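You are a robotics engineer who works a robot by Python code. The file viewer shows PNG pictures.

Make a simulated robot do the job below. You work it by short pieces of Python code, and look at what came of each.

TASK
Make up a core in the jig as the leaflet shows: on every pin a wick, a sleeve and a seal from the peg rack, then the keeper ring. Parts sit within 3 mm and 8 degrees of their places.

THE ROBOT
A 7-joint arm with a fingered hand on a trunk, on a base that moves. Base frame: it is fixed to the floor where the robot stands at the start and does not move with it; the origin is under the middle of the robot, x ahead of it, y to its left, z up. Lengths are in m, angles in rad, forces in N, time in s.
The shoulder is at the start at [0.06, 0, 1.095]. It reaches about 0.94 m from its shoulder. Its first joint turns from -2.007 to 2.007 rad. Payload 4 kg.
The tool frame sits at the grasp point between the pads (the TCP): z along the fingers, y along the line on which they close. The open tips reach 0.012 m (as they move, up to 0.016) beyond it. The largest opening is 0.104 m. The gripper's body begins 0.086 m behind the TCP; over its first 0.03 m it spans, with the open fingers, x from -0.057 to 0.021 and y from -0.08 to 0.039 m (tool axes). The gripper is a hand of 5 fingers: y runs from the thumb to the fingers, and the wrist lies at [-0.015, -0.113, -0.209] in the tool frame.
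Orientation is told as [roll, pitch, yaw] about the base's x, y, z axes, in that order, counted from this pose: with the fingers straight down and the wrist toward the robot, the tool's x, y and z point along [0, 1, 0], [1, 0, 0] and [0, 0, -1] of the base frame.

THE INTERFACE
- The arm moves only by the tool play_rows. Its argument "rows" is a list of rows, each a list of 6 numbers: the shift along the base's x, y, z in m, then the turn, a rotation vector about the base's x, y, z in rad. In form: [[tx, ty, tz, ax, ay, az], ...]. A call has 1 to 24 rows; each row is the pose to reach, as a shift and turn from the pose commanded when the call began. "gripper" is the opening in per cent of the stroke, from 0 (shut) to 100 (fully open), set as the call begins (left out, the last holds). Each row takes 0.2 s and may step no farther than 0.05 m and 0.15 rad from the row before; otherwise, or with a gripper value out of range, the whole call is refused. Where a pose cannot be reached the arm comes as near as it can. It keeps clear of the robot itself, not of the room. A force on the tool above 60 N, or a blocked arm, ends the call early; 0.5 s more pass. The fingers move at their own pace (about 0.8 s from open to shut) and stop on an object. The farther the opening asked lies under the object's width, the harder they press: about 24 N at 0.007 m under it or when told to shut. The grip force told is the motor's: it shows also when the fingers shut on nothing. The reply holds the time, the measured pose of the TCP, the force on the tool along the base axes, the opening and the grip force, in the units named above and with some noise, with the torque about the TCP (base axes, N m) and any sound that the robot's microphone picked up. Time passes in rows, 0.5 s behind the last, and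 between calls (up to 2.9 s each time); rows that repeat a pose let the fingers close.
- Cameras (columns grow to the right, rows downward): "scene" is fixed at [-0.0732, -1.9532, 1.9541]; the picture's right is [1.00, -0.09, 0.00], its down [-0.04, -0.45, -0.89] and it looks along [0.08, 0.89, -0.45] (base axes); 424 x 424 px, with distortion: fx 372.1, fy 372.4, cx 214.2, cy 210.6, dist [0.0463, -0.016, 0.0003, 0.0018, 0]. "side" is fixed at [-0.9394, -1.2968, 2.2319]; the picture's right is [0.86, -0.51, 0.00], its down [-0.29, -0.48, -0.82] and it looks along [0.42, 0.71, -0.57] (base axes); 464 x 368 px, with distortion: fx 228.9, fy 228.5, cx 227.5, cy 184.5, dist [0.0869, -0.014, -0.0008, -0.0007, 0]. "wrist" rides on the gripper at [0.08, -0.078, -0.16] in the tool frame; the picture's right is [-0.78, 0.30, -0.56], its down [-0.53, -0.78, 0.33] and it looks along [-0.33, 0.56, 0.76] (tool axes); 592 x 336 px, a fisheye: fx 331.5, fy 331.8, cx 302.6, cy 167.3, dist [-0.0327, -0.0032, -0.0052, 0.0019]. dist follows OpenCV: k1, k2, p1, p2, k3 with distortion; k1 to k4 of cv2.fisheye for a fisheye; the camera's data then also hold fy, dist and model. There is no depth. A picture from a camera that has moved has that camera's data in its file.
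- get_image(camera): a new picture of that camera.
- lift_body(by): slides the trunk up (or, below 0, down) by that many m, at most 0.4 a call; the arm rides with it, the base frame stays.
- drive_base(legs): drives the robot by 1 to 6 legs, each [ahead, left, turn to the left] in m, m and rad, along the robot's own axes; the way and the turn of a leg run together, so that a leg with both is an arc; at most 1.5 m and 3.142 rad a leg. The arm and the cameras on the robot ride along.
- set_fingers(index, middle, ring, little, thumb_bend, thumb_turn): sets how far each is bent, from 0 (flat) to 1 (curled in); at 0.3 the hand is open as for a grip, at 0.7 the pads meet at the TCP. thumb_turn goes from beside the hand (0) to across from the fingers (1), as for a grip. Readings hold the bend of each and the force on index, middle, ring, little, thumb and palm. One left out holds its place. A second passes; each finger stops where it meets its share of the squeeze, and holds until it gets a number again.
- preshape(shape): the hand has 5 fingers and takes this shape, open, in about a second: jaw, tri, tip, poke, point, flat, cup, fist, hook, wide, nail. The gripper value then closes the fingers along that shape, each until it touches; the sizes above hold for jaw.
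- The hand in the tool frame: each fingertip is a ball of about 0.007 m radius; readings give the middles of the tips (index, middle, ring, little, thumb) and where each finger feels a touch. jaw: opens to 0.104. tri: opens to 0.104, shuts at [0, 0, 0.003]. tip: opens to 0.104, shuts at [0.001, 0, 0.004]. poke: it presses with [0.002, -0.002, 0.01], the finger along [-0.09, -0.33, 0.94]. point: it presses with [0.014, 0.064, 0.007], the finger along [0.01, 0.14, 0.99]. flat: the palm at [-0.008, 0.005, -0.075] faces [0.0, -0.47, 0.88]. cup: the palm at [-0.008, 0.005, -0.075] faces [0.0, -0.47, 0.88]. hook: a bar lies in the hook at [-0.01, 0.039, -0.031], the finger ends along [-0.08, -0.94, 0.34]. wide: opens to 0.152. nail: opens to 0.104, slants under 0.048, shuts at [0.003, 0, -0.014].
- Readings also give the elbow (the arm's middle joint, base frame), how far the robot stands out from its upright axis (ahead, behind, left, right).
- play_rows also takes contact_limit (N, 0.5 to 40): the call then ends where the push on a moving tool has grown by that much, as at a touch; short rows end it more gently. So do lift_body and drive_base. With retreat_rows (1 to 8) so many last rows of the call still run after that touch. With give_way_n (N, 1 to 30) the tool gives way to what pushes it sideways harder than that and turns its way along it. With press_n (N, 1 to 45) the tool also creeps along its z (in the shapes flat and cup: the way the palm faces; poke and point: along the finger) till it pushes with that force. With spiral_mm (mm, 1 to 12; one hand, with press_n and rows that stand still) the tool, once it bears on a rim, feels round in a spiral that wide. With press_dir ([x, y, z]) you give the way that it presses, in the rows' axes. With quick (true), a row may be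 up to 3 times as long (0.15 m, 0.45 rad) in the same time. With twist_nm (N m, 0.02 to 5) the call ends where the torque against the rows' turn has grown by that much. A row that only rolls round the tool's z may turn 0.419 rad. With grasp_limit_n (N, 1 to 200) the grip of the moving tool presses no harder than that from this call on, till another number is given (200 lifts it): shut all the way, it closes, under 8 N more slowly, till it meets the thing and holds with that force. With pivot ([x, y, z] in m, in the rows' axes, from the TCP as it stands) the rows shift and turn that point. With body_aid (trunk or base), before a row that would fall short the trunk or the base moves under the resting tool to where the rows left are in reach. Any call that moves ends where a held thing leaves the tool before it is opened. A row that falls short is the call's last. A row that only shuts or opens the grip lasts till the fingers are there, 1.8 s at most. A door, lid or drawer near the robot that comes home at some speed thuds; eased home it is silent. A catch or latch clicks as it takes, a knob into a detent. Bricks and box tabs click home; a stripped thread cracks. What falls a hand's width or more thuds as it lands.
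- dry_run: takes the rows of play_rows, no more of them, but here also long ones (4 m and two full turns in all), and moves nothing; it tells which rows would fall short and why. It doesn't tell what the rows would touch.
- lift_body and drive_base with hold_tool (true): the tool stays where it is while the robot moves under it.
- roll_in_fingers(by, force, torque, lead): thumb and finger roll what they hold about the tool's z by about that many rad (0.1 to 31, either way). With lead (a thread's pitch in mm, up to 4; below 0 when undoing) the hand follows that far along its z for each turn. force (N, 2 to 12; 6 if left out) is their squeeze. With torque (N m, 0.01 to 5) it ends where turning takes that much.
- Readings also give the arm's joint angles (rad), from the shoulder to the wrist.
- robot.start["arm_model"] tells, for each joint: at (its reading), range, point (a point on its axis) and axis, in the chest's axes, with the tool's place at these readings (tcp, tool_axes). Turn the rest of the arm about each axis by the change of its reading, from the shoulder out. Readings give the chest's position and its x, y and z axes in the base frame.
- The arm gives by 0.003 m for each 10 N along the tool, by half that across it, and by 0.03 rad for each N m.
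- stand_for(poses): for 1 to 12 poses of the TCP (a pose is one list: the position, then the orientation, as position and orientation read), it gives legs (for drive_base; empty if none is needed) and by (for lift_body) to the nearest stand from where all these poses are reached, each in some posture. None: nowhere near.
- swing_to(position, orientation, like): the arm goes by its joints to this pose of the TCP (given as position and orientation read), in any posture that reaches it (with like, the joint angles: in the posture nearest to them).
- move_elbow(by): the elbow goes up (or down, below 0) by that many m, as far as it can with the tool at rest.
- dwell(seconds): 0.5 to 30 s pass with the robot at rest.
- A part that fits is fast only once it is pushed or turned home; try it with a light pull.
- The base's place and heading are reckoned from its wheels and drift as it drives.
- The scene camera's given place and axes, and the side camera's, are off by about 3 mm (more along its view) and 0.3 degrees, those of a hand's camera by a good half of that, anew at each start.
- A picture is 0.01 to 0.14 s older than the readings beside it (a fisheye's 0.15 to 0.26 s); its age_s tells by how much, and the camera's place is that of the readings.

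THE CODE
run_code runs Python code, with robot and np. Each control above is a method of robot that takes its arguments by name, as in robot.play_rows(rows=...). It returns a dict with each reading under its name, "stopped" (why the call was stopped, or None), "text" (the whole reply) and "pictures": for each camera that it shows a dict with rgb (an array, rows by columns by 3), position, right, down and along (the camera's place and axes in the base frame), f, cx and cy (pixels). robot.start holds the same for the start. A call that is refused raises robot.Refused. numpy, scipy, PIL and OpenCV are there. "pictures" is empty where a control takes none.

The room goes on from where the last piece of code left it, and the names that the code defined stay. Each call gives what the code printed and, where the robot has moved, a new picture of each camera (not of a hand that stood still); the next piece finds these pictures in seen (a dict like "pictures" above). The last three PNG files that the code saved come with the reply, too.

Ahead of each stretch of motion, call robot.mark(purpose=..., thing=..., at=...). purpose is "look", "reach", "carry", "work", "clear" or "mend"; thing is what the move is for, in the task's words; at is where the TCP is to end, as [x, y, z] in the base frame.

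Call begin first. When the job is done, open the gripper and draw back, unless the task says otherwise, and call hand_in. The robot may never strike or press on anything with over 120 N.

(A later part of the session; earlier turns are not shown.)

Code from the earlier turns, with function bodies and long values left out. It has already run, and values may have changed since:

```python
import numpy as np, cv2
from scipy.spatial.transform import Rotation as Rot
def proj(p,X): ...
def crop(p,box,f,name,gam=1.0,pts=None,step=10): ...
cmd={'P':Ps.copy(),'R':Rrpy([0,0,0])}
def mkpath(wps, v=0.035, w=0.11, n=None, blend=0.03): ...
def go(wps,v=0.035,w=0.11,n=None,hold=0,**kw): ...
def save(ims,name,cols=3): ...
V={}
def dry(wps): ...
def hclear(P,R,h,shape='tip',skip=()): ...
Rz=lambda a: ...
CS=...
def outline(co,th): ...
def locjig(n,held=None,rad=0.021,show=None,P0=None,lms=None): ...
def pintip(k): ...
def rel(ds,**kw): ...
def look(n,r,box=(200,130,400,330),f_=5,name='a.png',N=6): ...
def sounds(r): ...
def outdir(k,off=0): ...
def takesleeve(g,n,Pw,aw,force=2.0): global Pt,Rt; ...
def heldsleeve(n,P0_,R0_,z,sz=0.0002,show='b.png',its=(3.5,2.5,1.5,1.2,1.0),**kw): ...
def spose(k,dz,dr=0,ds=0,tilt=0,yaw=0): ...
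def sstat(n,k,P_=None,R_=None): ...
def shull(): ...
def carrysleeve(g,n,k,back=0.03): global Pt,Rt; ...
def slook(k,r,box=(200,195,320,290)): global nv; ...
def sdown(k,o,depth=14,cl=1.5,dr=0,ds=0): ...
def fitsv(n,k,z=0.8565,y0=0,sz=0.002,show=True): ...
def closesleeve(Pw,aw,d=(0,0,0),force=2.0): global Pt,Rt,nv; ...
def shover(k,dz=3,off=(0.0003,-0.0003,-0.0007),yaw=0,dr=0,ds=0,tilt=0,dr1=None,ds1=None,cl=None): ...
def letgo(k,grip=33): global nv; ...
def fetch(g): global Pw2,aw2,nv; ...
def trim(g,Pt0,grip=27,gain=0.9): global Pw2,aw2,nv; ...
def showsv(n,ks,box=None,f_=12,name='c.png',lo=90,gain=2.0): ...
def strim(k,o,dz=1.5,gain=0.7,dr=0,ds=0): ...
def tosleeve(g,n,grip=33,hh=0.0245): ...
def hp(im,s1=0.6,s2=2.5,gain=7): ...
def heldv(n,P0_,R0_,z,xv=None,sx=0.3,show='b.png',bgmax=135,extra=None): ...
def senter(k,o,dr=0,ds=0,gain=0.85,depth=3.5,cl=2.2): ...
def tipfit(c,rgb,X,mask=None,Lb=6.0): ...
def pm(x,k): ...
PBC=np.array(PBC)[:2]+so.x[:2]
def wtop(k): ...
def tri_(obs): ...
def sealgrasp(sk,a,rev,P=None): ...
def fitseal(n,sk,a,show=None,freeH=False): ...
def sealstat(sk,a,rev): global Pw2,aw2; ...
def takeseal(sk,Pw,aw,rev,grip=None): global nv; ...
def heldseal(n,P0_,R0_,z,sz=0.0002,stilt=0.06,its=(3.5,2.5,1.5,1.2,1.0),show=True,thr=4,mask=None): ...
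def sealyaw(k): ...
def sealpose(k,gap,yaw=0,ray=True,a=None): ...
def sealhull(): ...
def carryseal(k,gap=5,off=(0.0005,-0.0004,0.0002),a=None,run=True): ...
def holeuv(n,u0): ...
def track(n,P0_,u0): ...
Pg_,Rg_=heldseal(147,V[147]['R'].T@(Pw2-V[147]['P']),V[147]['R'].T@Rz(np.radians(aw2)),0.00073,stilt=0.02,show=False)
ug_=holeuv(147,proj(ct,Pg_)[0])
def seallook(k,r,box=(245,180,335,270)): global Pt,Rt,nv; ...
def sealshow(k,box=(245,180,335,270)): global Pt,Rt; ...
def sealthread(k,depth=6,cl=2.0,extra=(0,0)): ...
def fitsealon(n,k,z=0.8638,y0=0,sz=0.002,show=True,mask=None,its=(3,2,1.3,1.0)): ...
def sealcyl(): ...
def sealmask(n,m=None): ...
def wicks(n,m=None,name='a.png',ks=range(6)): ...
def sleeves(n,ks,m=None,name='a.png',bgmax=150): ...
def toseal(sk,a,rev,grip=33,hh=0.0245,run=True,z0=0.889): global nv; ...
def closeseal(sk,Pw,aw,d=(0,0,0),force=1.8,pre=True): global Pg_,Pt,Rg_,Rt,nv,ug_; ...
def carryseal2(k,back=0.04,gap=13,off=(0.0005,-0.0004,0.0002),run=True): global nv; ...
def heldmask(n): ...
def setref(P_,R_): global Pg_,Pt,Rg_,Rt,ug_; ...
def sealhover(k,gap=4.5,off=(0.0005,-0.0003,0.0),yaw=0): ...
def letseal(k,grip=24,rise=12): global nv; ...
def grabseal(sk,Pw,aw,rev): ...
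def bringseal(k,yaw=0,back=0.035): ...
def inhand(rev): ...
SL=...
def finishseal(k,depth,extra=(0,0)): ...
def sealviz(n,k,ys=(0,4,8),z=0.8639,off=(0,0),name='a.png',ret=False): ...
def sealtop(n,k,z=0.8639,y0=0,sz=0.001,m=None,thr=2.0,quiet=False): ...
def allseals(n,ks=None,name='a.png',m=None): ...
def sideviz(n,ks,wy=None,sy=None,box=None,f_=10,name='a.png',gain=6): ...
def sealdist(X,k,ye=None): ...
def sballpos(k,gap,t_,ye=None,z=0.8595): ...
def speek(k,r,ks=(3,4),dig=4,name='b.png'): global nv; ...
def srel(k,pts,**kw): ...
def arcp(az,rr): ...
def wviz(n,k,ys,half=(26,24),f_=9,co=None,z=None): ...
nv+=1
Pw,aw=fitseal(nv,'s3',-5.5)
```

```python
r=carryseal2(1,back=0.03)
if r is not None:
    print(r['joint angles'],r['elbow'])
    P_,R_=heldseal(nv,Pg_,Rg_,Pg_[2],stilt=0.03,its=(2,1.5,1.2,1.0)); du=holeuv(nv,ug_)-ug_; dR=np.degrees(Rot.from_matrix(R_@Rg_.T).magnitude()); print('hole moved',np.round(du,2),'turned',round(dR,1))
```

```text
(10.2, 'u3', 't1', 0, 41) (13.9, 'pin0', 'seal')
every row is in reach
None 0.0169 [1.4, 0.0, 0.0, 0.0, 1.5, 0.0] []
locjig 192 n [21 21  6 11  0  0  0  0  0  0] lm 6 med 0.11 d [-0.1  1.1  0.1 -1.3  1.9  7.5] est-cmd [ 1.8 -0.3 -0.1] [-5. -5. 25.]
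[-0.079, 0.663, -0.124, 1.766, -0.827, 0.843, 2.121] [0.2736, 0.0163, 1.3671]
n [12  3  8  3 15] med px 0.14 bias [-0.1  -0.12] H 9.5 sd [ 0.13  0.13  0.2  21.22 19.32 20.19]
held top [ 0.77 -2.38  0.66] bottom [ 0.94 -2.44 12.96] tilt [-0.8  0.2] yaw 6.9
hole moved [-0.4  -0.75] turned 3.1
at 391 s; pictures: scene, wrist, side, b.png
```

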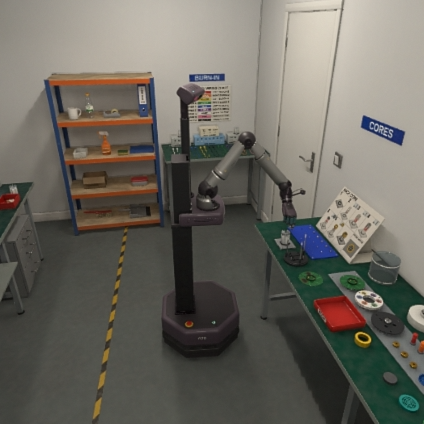

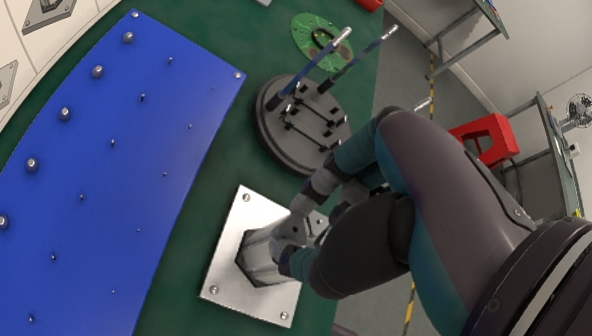

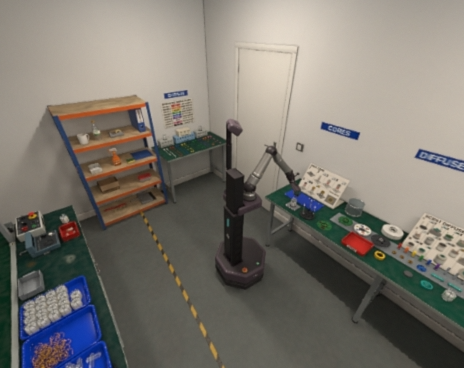

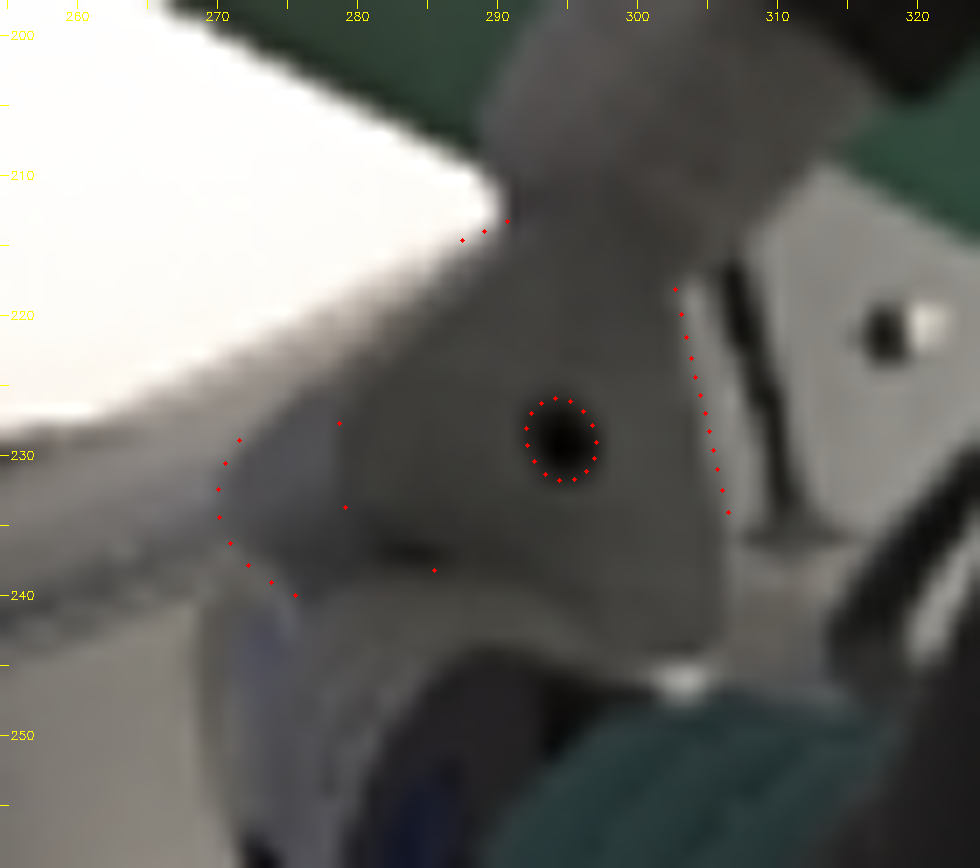

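```python
Pt,Rt=track(nv,Pg_,ug_),Rg_; print(np.round(Pt*1e3,2))
r,e=sealhover(1,gap=4.5,off=(-0.0010,0.0002,0.0002),yaw=0)
```

```text
hole moved px [-0.4  -0.75]
[ 0.7  -2.34  0.64]
(12.0, 'S0a', 'f1', 7, 8)
None [1.4, 0.0, 0.1, 0.0, 1.5, 0.0] []
locjig 193 n [21 21  5  9  0  0  0  0  0  0] lm 5 med 0.12 d [0.3 1.6 0.4 0.3 3.4 3.4] est-cmd [ 0.7 -0.4  0.5] [-7. -0. 19.]
hole moved px [-0.43 -0.59]
bottom-tip [1.57 1.99 5.17] tilt [0.005 0.002] yaw err -0.3
gap 5.17 miss along the ray [-0.71 -0.41]
at 392 s; pictures: scene, wrist, side, a.png
```

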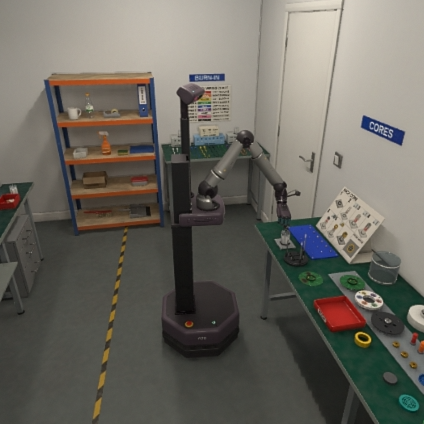

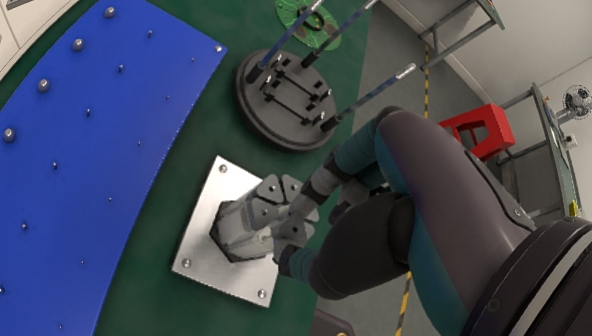

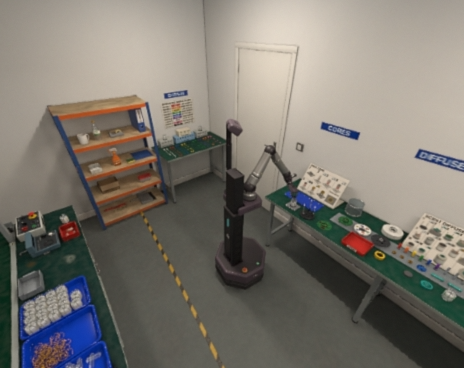

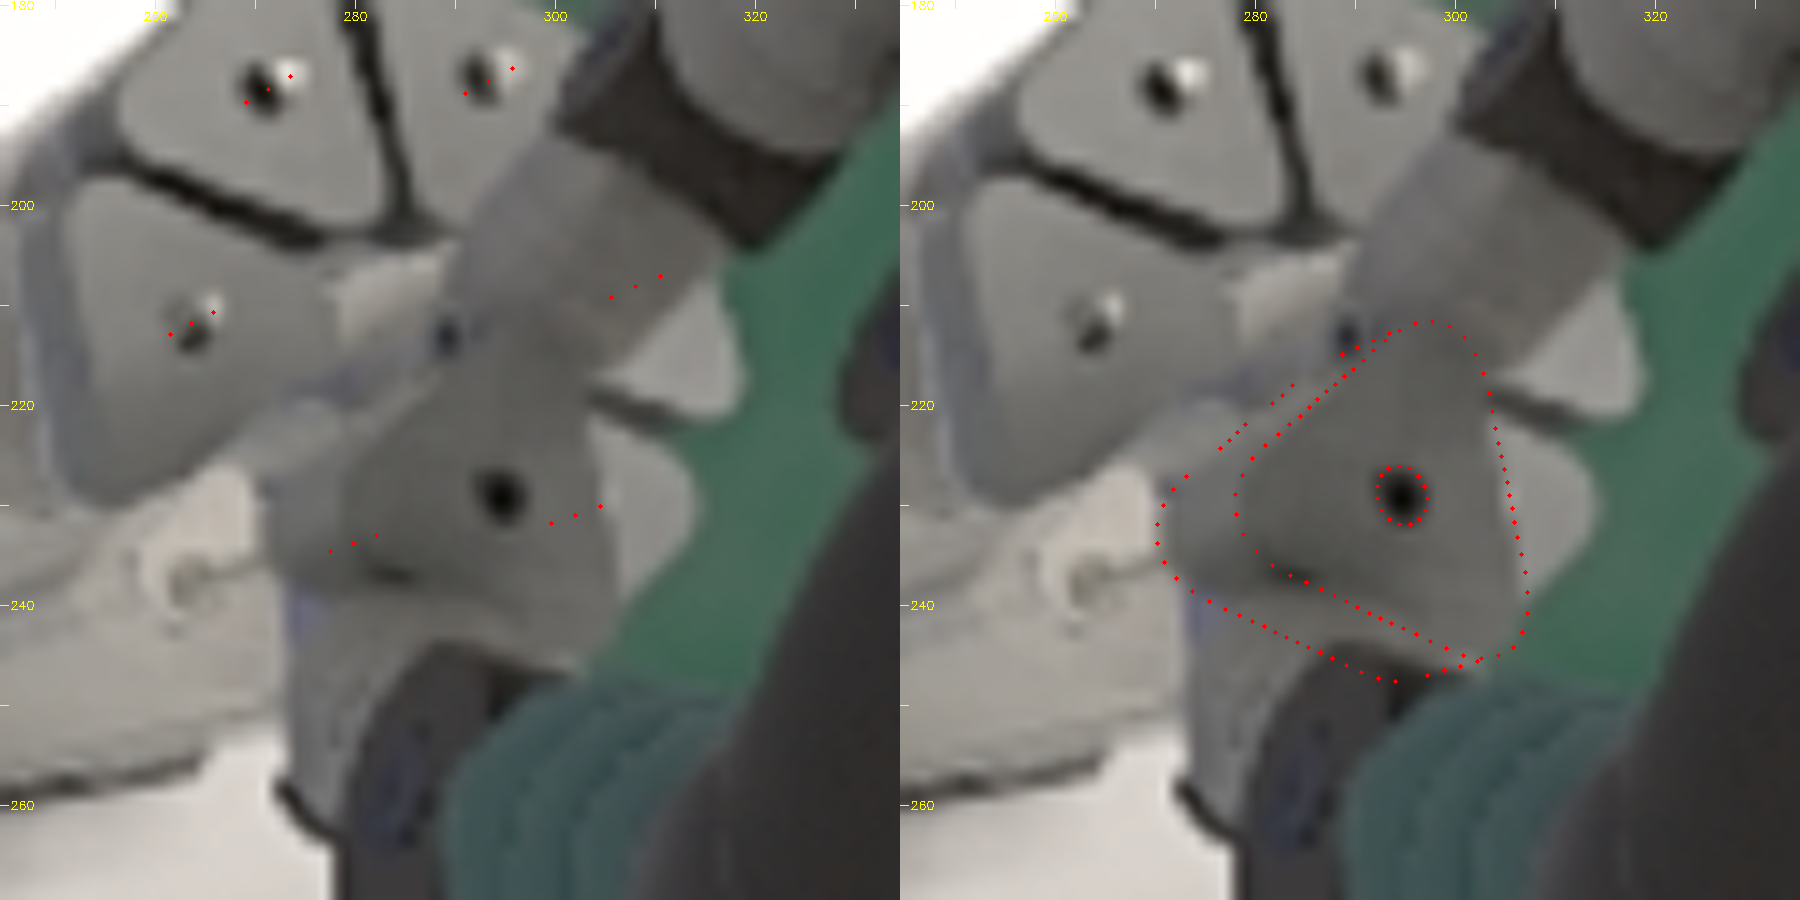

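```python
r,e=sealthread(1,depth=3.8)
```

```text
gap 5.17 miss along the ray [-0.71 -0.41]
None [0.4, 0.5, 0.4] [0.0, 0.51, 0.67] [1.2, 0.0, 0.1, 0.1, 2.0, 0.0] []
locjig 194 n [21 21  5 10  0  0  0  0  0  0] lm 3 med 0.11 d [-0.1  1.1 -0.6 -1.8  8.2  1.6] est-cmd [ 0.5 -1.3 -1. ] [-8.  5. 17.]
hole moved px [-0.14 -0.25]
bottom-tip [-0.48 -0.85 -5.24] tilt [0.01  0.003] yaw err -0.4
gap -5.24 miss along the ray [1.87 1.59]
at 397 s; pictures: scene, wrist, side, a.png
```

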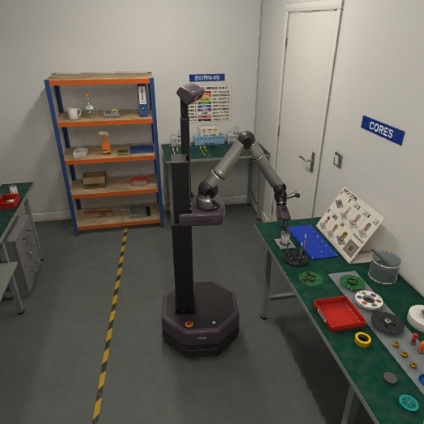

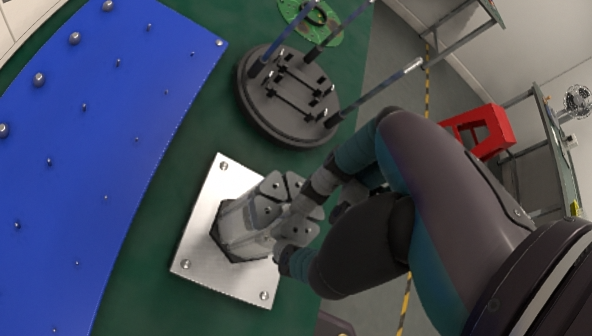

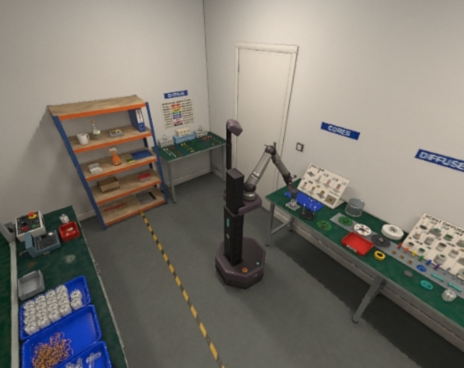

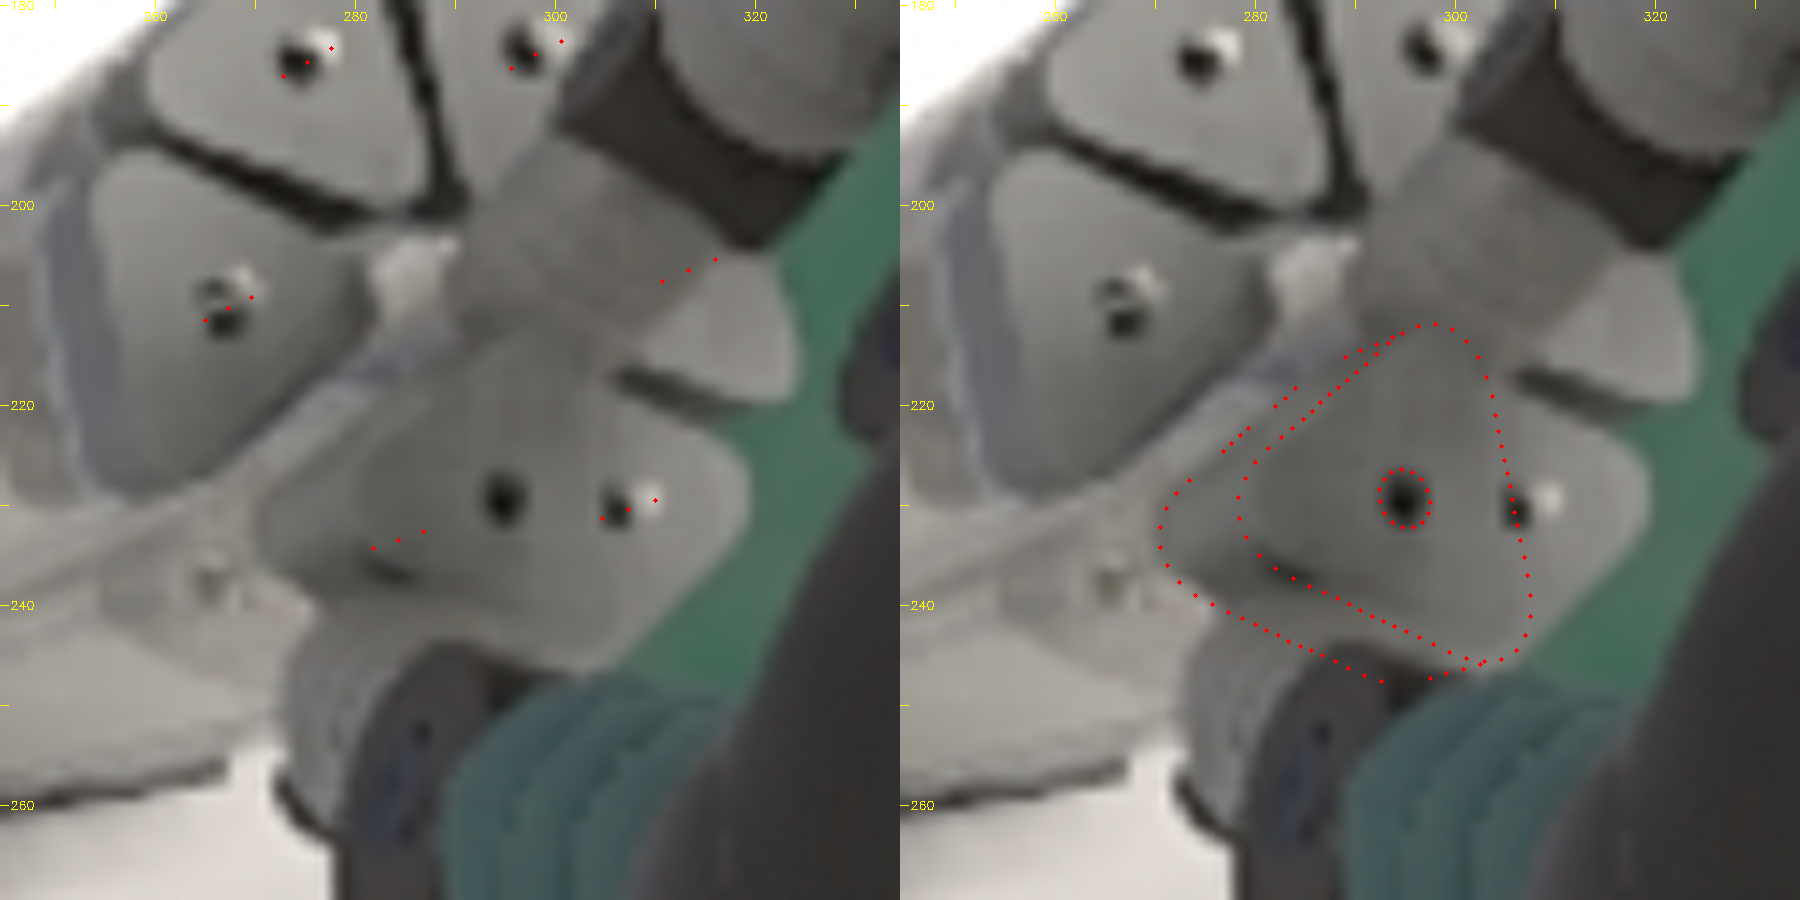

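```python
Pe=np.array([0.474,-0.150,0.891]); d=(Pe-cmd['P'])*1e3
robot.mark(purpose='clear',thing='seal',at=[float(x) for x in Pe])
r=rel([(0,0,0.7),(0,0,1.3),(0,0,2),(0,0,6),(0.05*d[0],0.05*d[1],11),(0.35*d[0],0.35*d[1],d[2]),(0.8*d[0],0.8*d[1],d[2]),d,d,d],gripper=22,quiet=True); print(d,r['stopped'],r['opening'],r['finger forces'],sounds(r))
nv+=1; look(nv,r,name=None,N=12); locjig(nv,rad=0.029); o=allseals(nv,[0,1,2,3,4,5])
```

```text
[-23.3903 -31.5527  13.3185] None 0.0236 [0.1, 0.0, 0.0, 0.0, 0.1, 0.1] []
locjig 195 n [21 21  8  8  0  0  0  0  0  0] lm 4 med 0.07 d [ 0.1  0.7 -0.1 -1.7  4.5  3. ] est-cmd [ 1.5  0.4 -1.3] [-8.  1. 19.]
seal 0 z 0.8648 rad,tan [-0.14  0.25] yaw 1.3 +- 0.6 inl 59 / 69
seal 1 z 0.8642 rad,tan [ 0.35 -0.07] yaw 0.2 +- 0.4 inl 82 / 88
seal 2 z 0.8672 rad,tan [-1.02 -1.41] yaw 0.9 +- 0.4 inl 71 / 85
seal 3 z 0.862 rad,tan [1.37 0.17] yaw 2.7 +- 0.5 inl 72 / 79
seal 4 z 0.8632 rad,tan [ 0.4  -0.13] yaw 1.2 +- 0.3 inl 77 / 88
seal 5 z 0.8655 rad,tan [-0.09  0.56] yaw 7.7 +- 0.5 inl 77 / 88
at 400 s; pictures: scene, wrist, side
```

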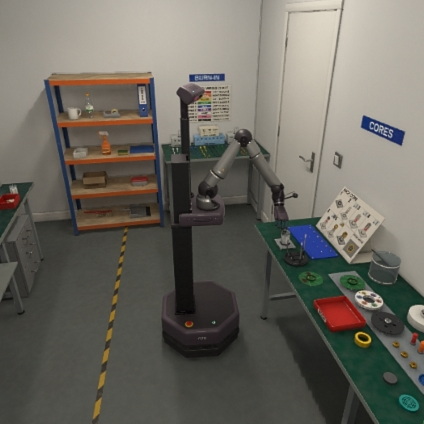

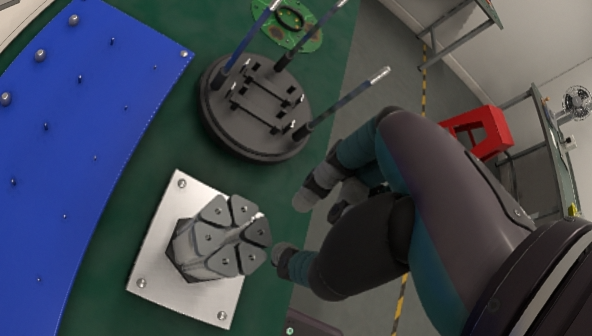

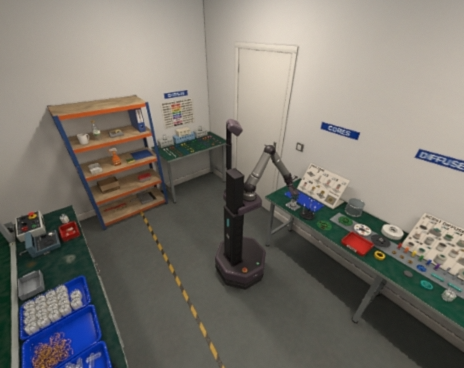

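```python
im=np.clip((V[nv]['W']['rgb'].astype(float)-20)*1.6,0,255).astype(np.uint8); crop(im,(160,185,285,295),11,'a.png')
o=allseals(nv,[0,1,2,3,4,5],name='b.png')
```

```text
seal 0 z 0.8648 rad,tan [-0.14  0.25] yaw 1.3 +- 0.6 inl 59 / 69
seal 1 z 0.8642 rad,tan [ 0.35 -0.07] yaw 0.2 +- 0.4 inl 82 / 88
seal 2 z 0.8672 rad,tan [-1.02 -1.41] yaw 0.9 +- 0.4 inl 71 / 85
seal 3 z 0.862 rad,tan [1.37 0.17] yaw 2.7 +- 0.5 inl 72 / 79
seal 4 z 0.8632 rad,tan [ 0.4  -0.13] yaw 1.2 +- 0.3 inl 77 / 88
seal 5 z 0.8655 rad,tan [-0.09  0.56] yaw 7.7 +- 0.5 inl 77 / 88
at 400 s; pictures: a.png
```

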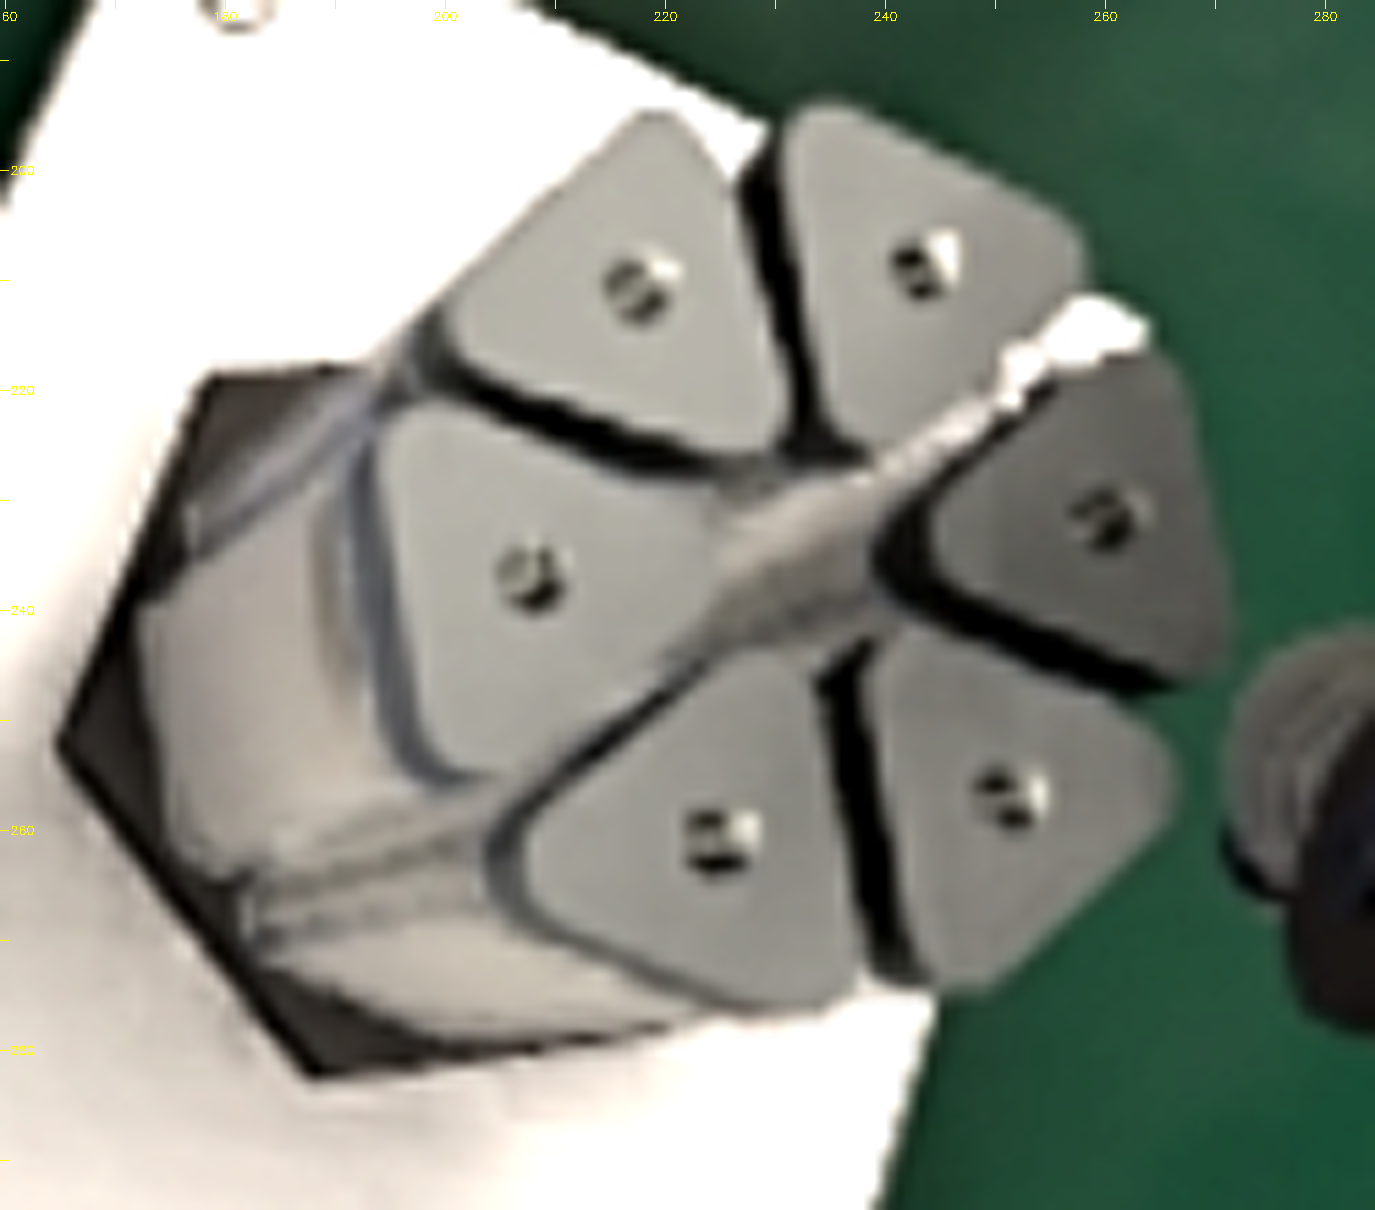

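```python
def topview(n,z=0.864,half=0.032,N=800,gain=1.6,sub=20,yaws=None,C=None,draw=True):
    C=PBC if C is None else C
    c=V[n]['c']; g=np.linspace(-half,half,N); XX,YY=np.meshgrid(g,g[::-1]); X=np.c_[C[0]+XX.ravel(),C[1]+YY.ravel(),np.full(N*N,z)]
    uv=proj(c,X).reshape(N,N,2).astype(np.float32); im=cv2.remap(V[n]['W']['rgb'],uv[...,0],uv[...,1],cv2.INTER_CUBIC); im=np.ascontiguousarray(np.clip((im.astype(float)-sub)*gain,0,255).astype(np.uint8))
    if draw:
        for k in range(6):
            p=outline(CS*0.985,np.radians(np.arange(0,360,8.)))[0]@Rz(np.radians(sealyaw(k)+(yaws or {}).get(k,0))).T+pintip(k)
            for q in p: cv2.circle(im,(int(round((q[0]-C[0]+half)/(2*half)*(N-1))),int(round((half-(q[1]-C[1]))/(2*half)*(N-1)))),1,(255,0,0),-1)
            q=pintip(k)+0.004*outdir(k); cv2.putText(im,str(k),(int((q[0]-C[0]+half)/(2*half)*(N-1)),int((half-(q[1]-C[1]))/(2*half)*(N-1))),0,0.7,(255,255,0),2)
    return im
save([topview(188),topview(195)],'a.png',cols=2)
```

```text
at 400 s; pictures: a.png
```

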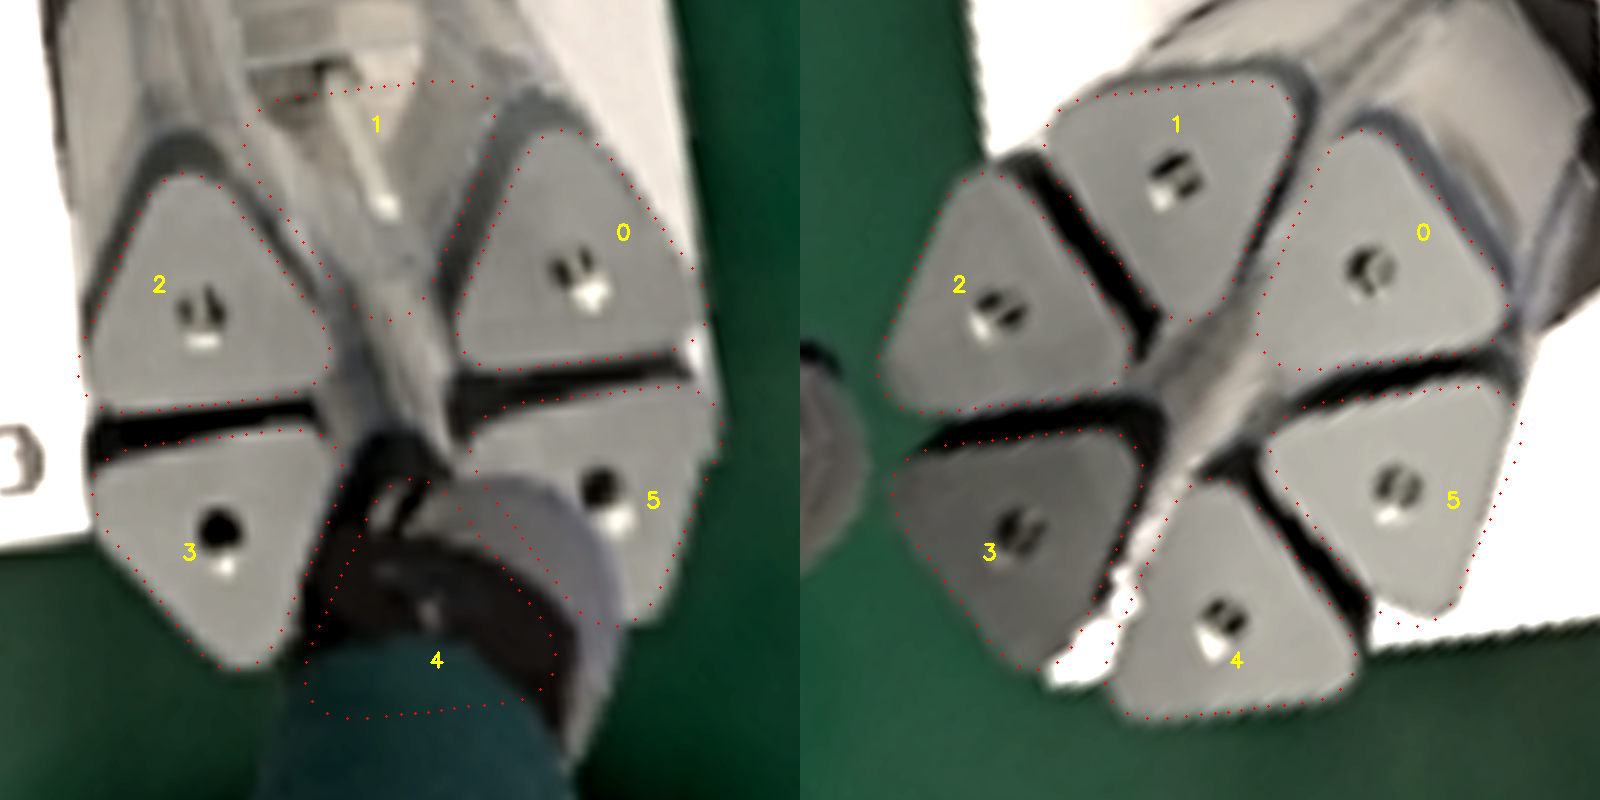

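```python
SL.update({0:(0.864,1.2),1:(0.864,0.2),2:(0.864,0),3:(0.864,2.7),4:(0.864,1.2),5:(0.864,7.7)}); sealcyl()
Rn_=V[nv]['R'].copy(); IX_=np.array([0,0.0300,0.0037]); offm=np.array([0.0012,-0.0002,-0.0008]); Rc_=cmd['R'].copy()
Xb=sballpos(5,2.6,-1.5,z=0.857); Pc_=Xb-Rn_@IX_-offm; o5=outdir(5)
wps=[(np.r_[(Pc_+0.002*o5)[:2],0.889],Rc_),(Pc_+0.003*o5+[0,0,0.010],Rc_),(Pc_,Rc_)]
ps=mkpath(wps,v=0.004); print(min(hclear(P+offm,Rn_,0.030,'tip')[0] for P,R in ps),hclear(Pc_+offm,Rn_,0.030,'tip')[:3],Pc_)
if dry(wps):
    robot.mark(purpose='mend',thing='seal',at=[float(x) for x in Pc_])
    r=go(wps,v=0.012,hold=2,gripper=45,quiet=True); print(r['stopped'],r['opening'],r['fingertips'][0],r['fingertips'][4])
    o=speek(5,r,ks=(5,),dig=0)
```

```text
(4.0, 'G5', 'f1') [(4.0, 'G5', 'f1'), (4.3, 'S5', 'f1'), (4.5, 'G5a', 'f1')] [ 0.5307 -0.1169  0.8613]
every row is in reach
None 0.046 [0.0008, 0.0305, 0.0035] [-0.0009, -0.0318, 0.0036]
locjig 196 n [21 19  1  8  0  0  0  0  0  0] lm 5 med 0.08 d [-0.5  1.8  1.1 -1.8 10.7  1.1] est-cmd [ 0.4 -0.3 -0. ] [-8.  8. 17.]
seal 5 z 0.8646 rad,tan [0.57 0.17] yaw 8.5 +- 0.8 inl 49 / 57
   starts [np.float64(8.4), np.float64(8.8)]
196 ball [ 17.5   0.3 858. ] gap 2.79 forces [0.0, 0.0, 0.0, 0.1, 0.0, 0.1] [-0.22, 0.0, 0.29] None []
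at 402 s; pictures: scene, wrist, side, b.png
```

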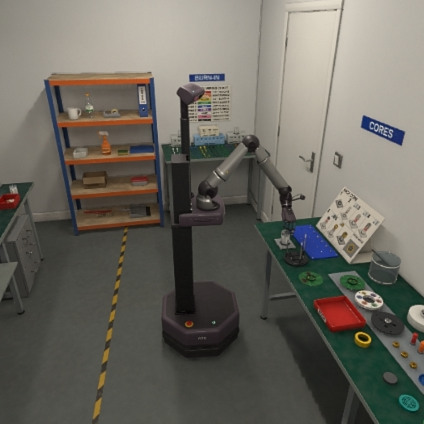

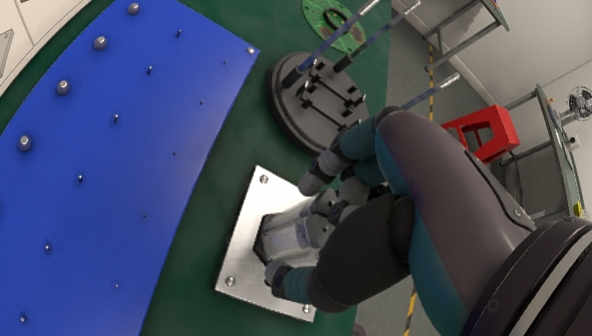

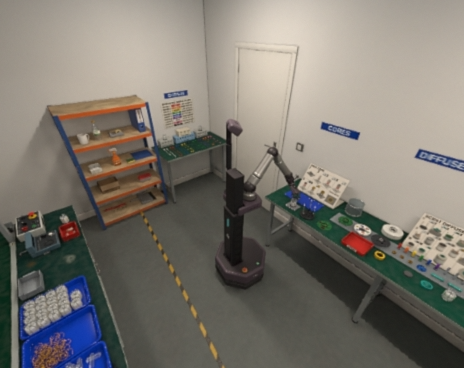

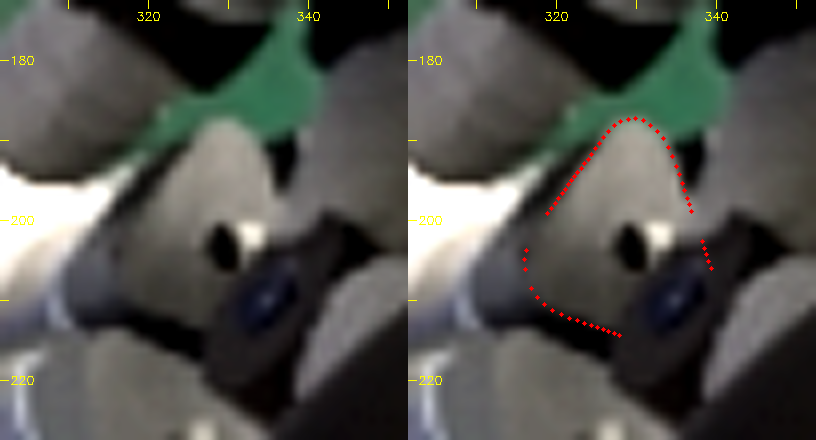

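```python
SL[5]=(0.864,8.0)
robot.mark(purpose='mend',thing='seal',at=[float(x) for x in cmd['P']-0.0034*outdir(5)-0.0015*outdir(5,90)])
r=rel([a*outdir(5)+b*outdir(5,90)+[0,0,-1.0] for a,b in [(-1.7,-0.25),(-3.1,-0.45),(-3.3,-1.0),(-3.4,-1.5),(-3.4,-1.5),(-3.4,-1.5)]],quiet=True)
o=speek(5,r,ks=(5,),dig=0); print(r['touch'])
save([topview(nv,gain=2.2)],'a.png',cols=1)
```

```text
locjig 197 n [21 17  1  9  0  0  0  0  0  0] lm 4 med 0.07 d [-0.   0.8 -0.2 -0.4  8.8  1.6] est-cmd [ 1.1  0.1 -0.7] [-8.  5. 18.]
seal 5 z 0.8647 rad,tan [-0.06  0.15] yaw 4.7 +- 0.9 inl 42 / 54
   starts [np.float64(4.4), np.float64(5.3)]
197 ball [ 14.7  -0.6 856.3] gap -0.00 forces [0.1, 0.0, 0.0, 0.1, 0.0, 0.0] [0.23, -0.12, 0.08] None []
Traceback (most recent call last):
  File "code274", line 4, in <module>
    o=speek(5,r,ks=(5,),dig=0); print(r['touch'])
                                      ~^^^^^^^^^
KeyError: 'touch'
at 403 s; pictures: scene, wrist, side, b.png
```

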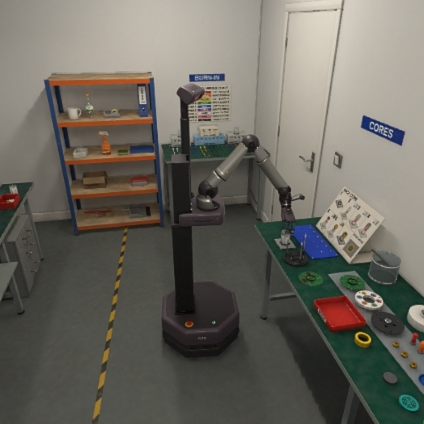

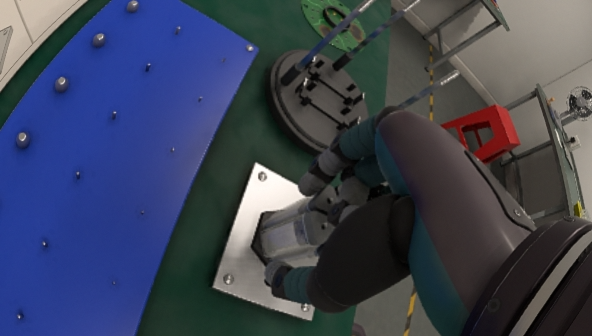

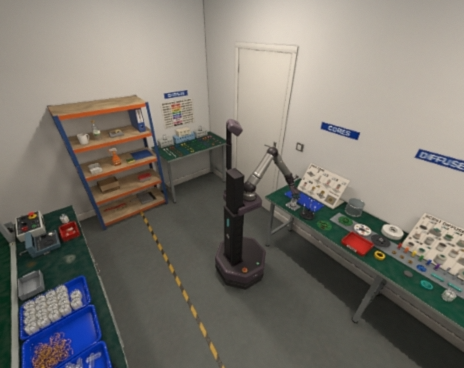

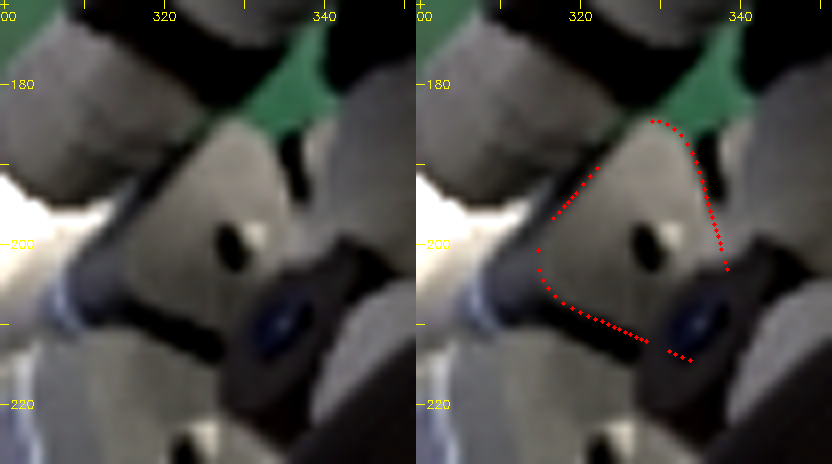

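```python
C5=pintip(5)
save([topview(n,gain=2.4,half=0.018,C=C5,N=600) for n in (195,196,197)],'a.png',cols=3)
```

```text
at 403 s; pictures: a.png
```

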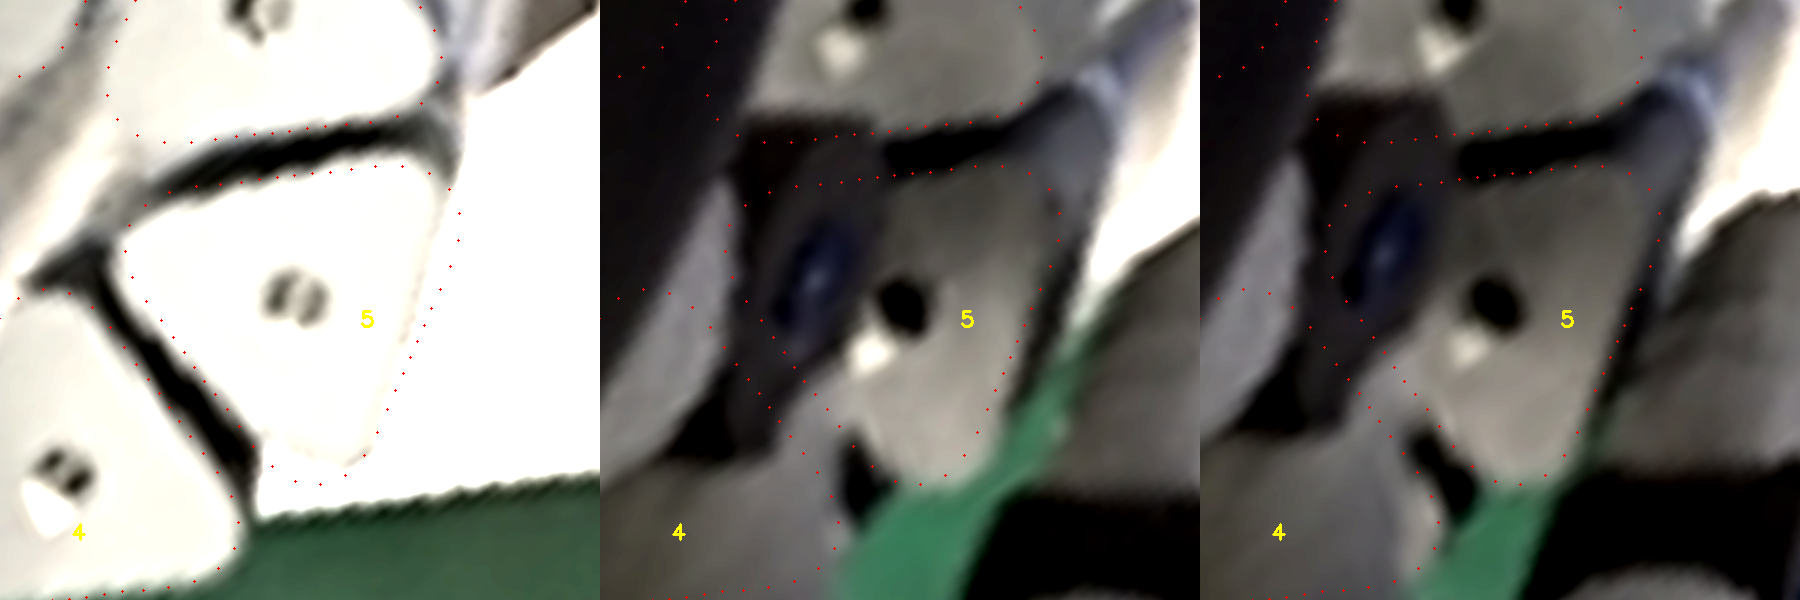

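```python
SL[5]=(0.864,3.5)
r=srel(5,[(-0.5,-0.15),(-0.6,-0.55),(-0.6,-0.55),(-0.6,-0.55)])
o=speek(5,r,ks=(5,),dig=0)
save([topview(n,gain=2.4,half=0.018,C=C5,N=600) for n in (196,197,198)],'a.png',cols=3)
```

```text
locjig 198 n [21 18  1  9  0  0  0  0  0  0] lm 4 med 0.1 d [-0.5  0.8  0.3 -0.5  6.1  2.2] est-cmd [ 0.5 -0.3 -1.3] [-8.  2. 19.]
seal 5 z 0.8643 rad,tan [-0.57 -0.12] yaw -1.6 +- 0.8 inl 37 / 43
   starts [np.float64(-1.7), np.float64(-2.2)]
198 ball [ 13.6  -1.7 855.7] gap -0.90 forces [0.6, 0.0, 0.0, 0.0, 0.1, 0.1] [0.73, 0.34, 0.49] None []
at 404 s; pictures: scene, wrist, side, b.png, a.png
```

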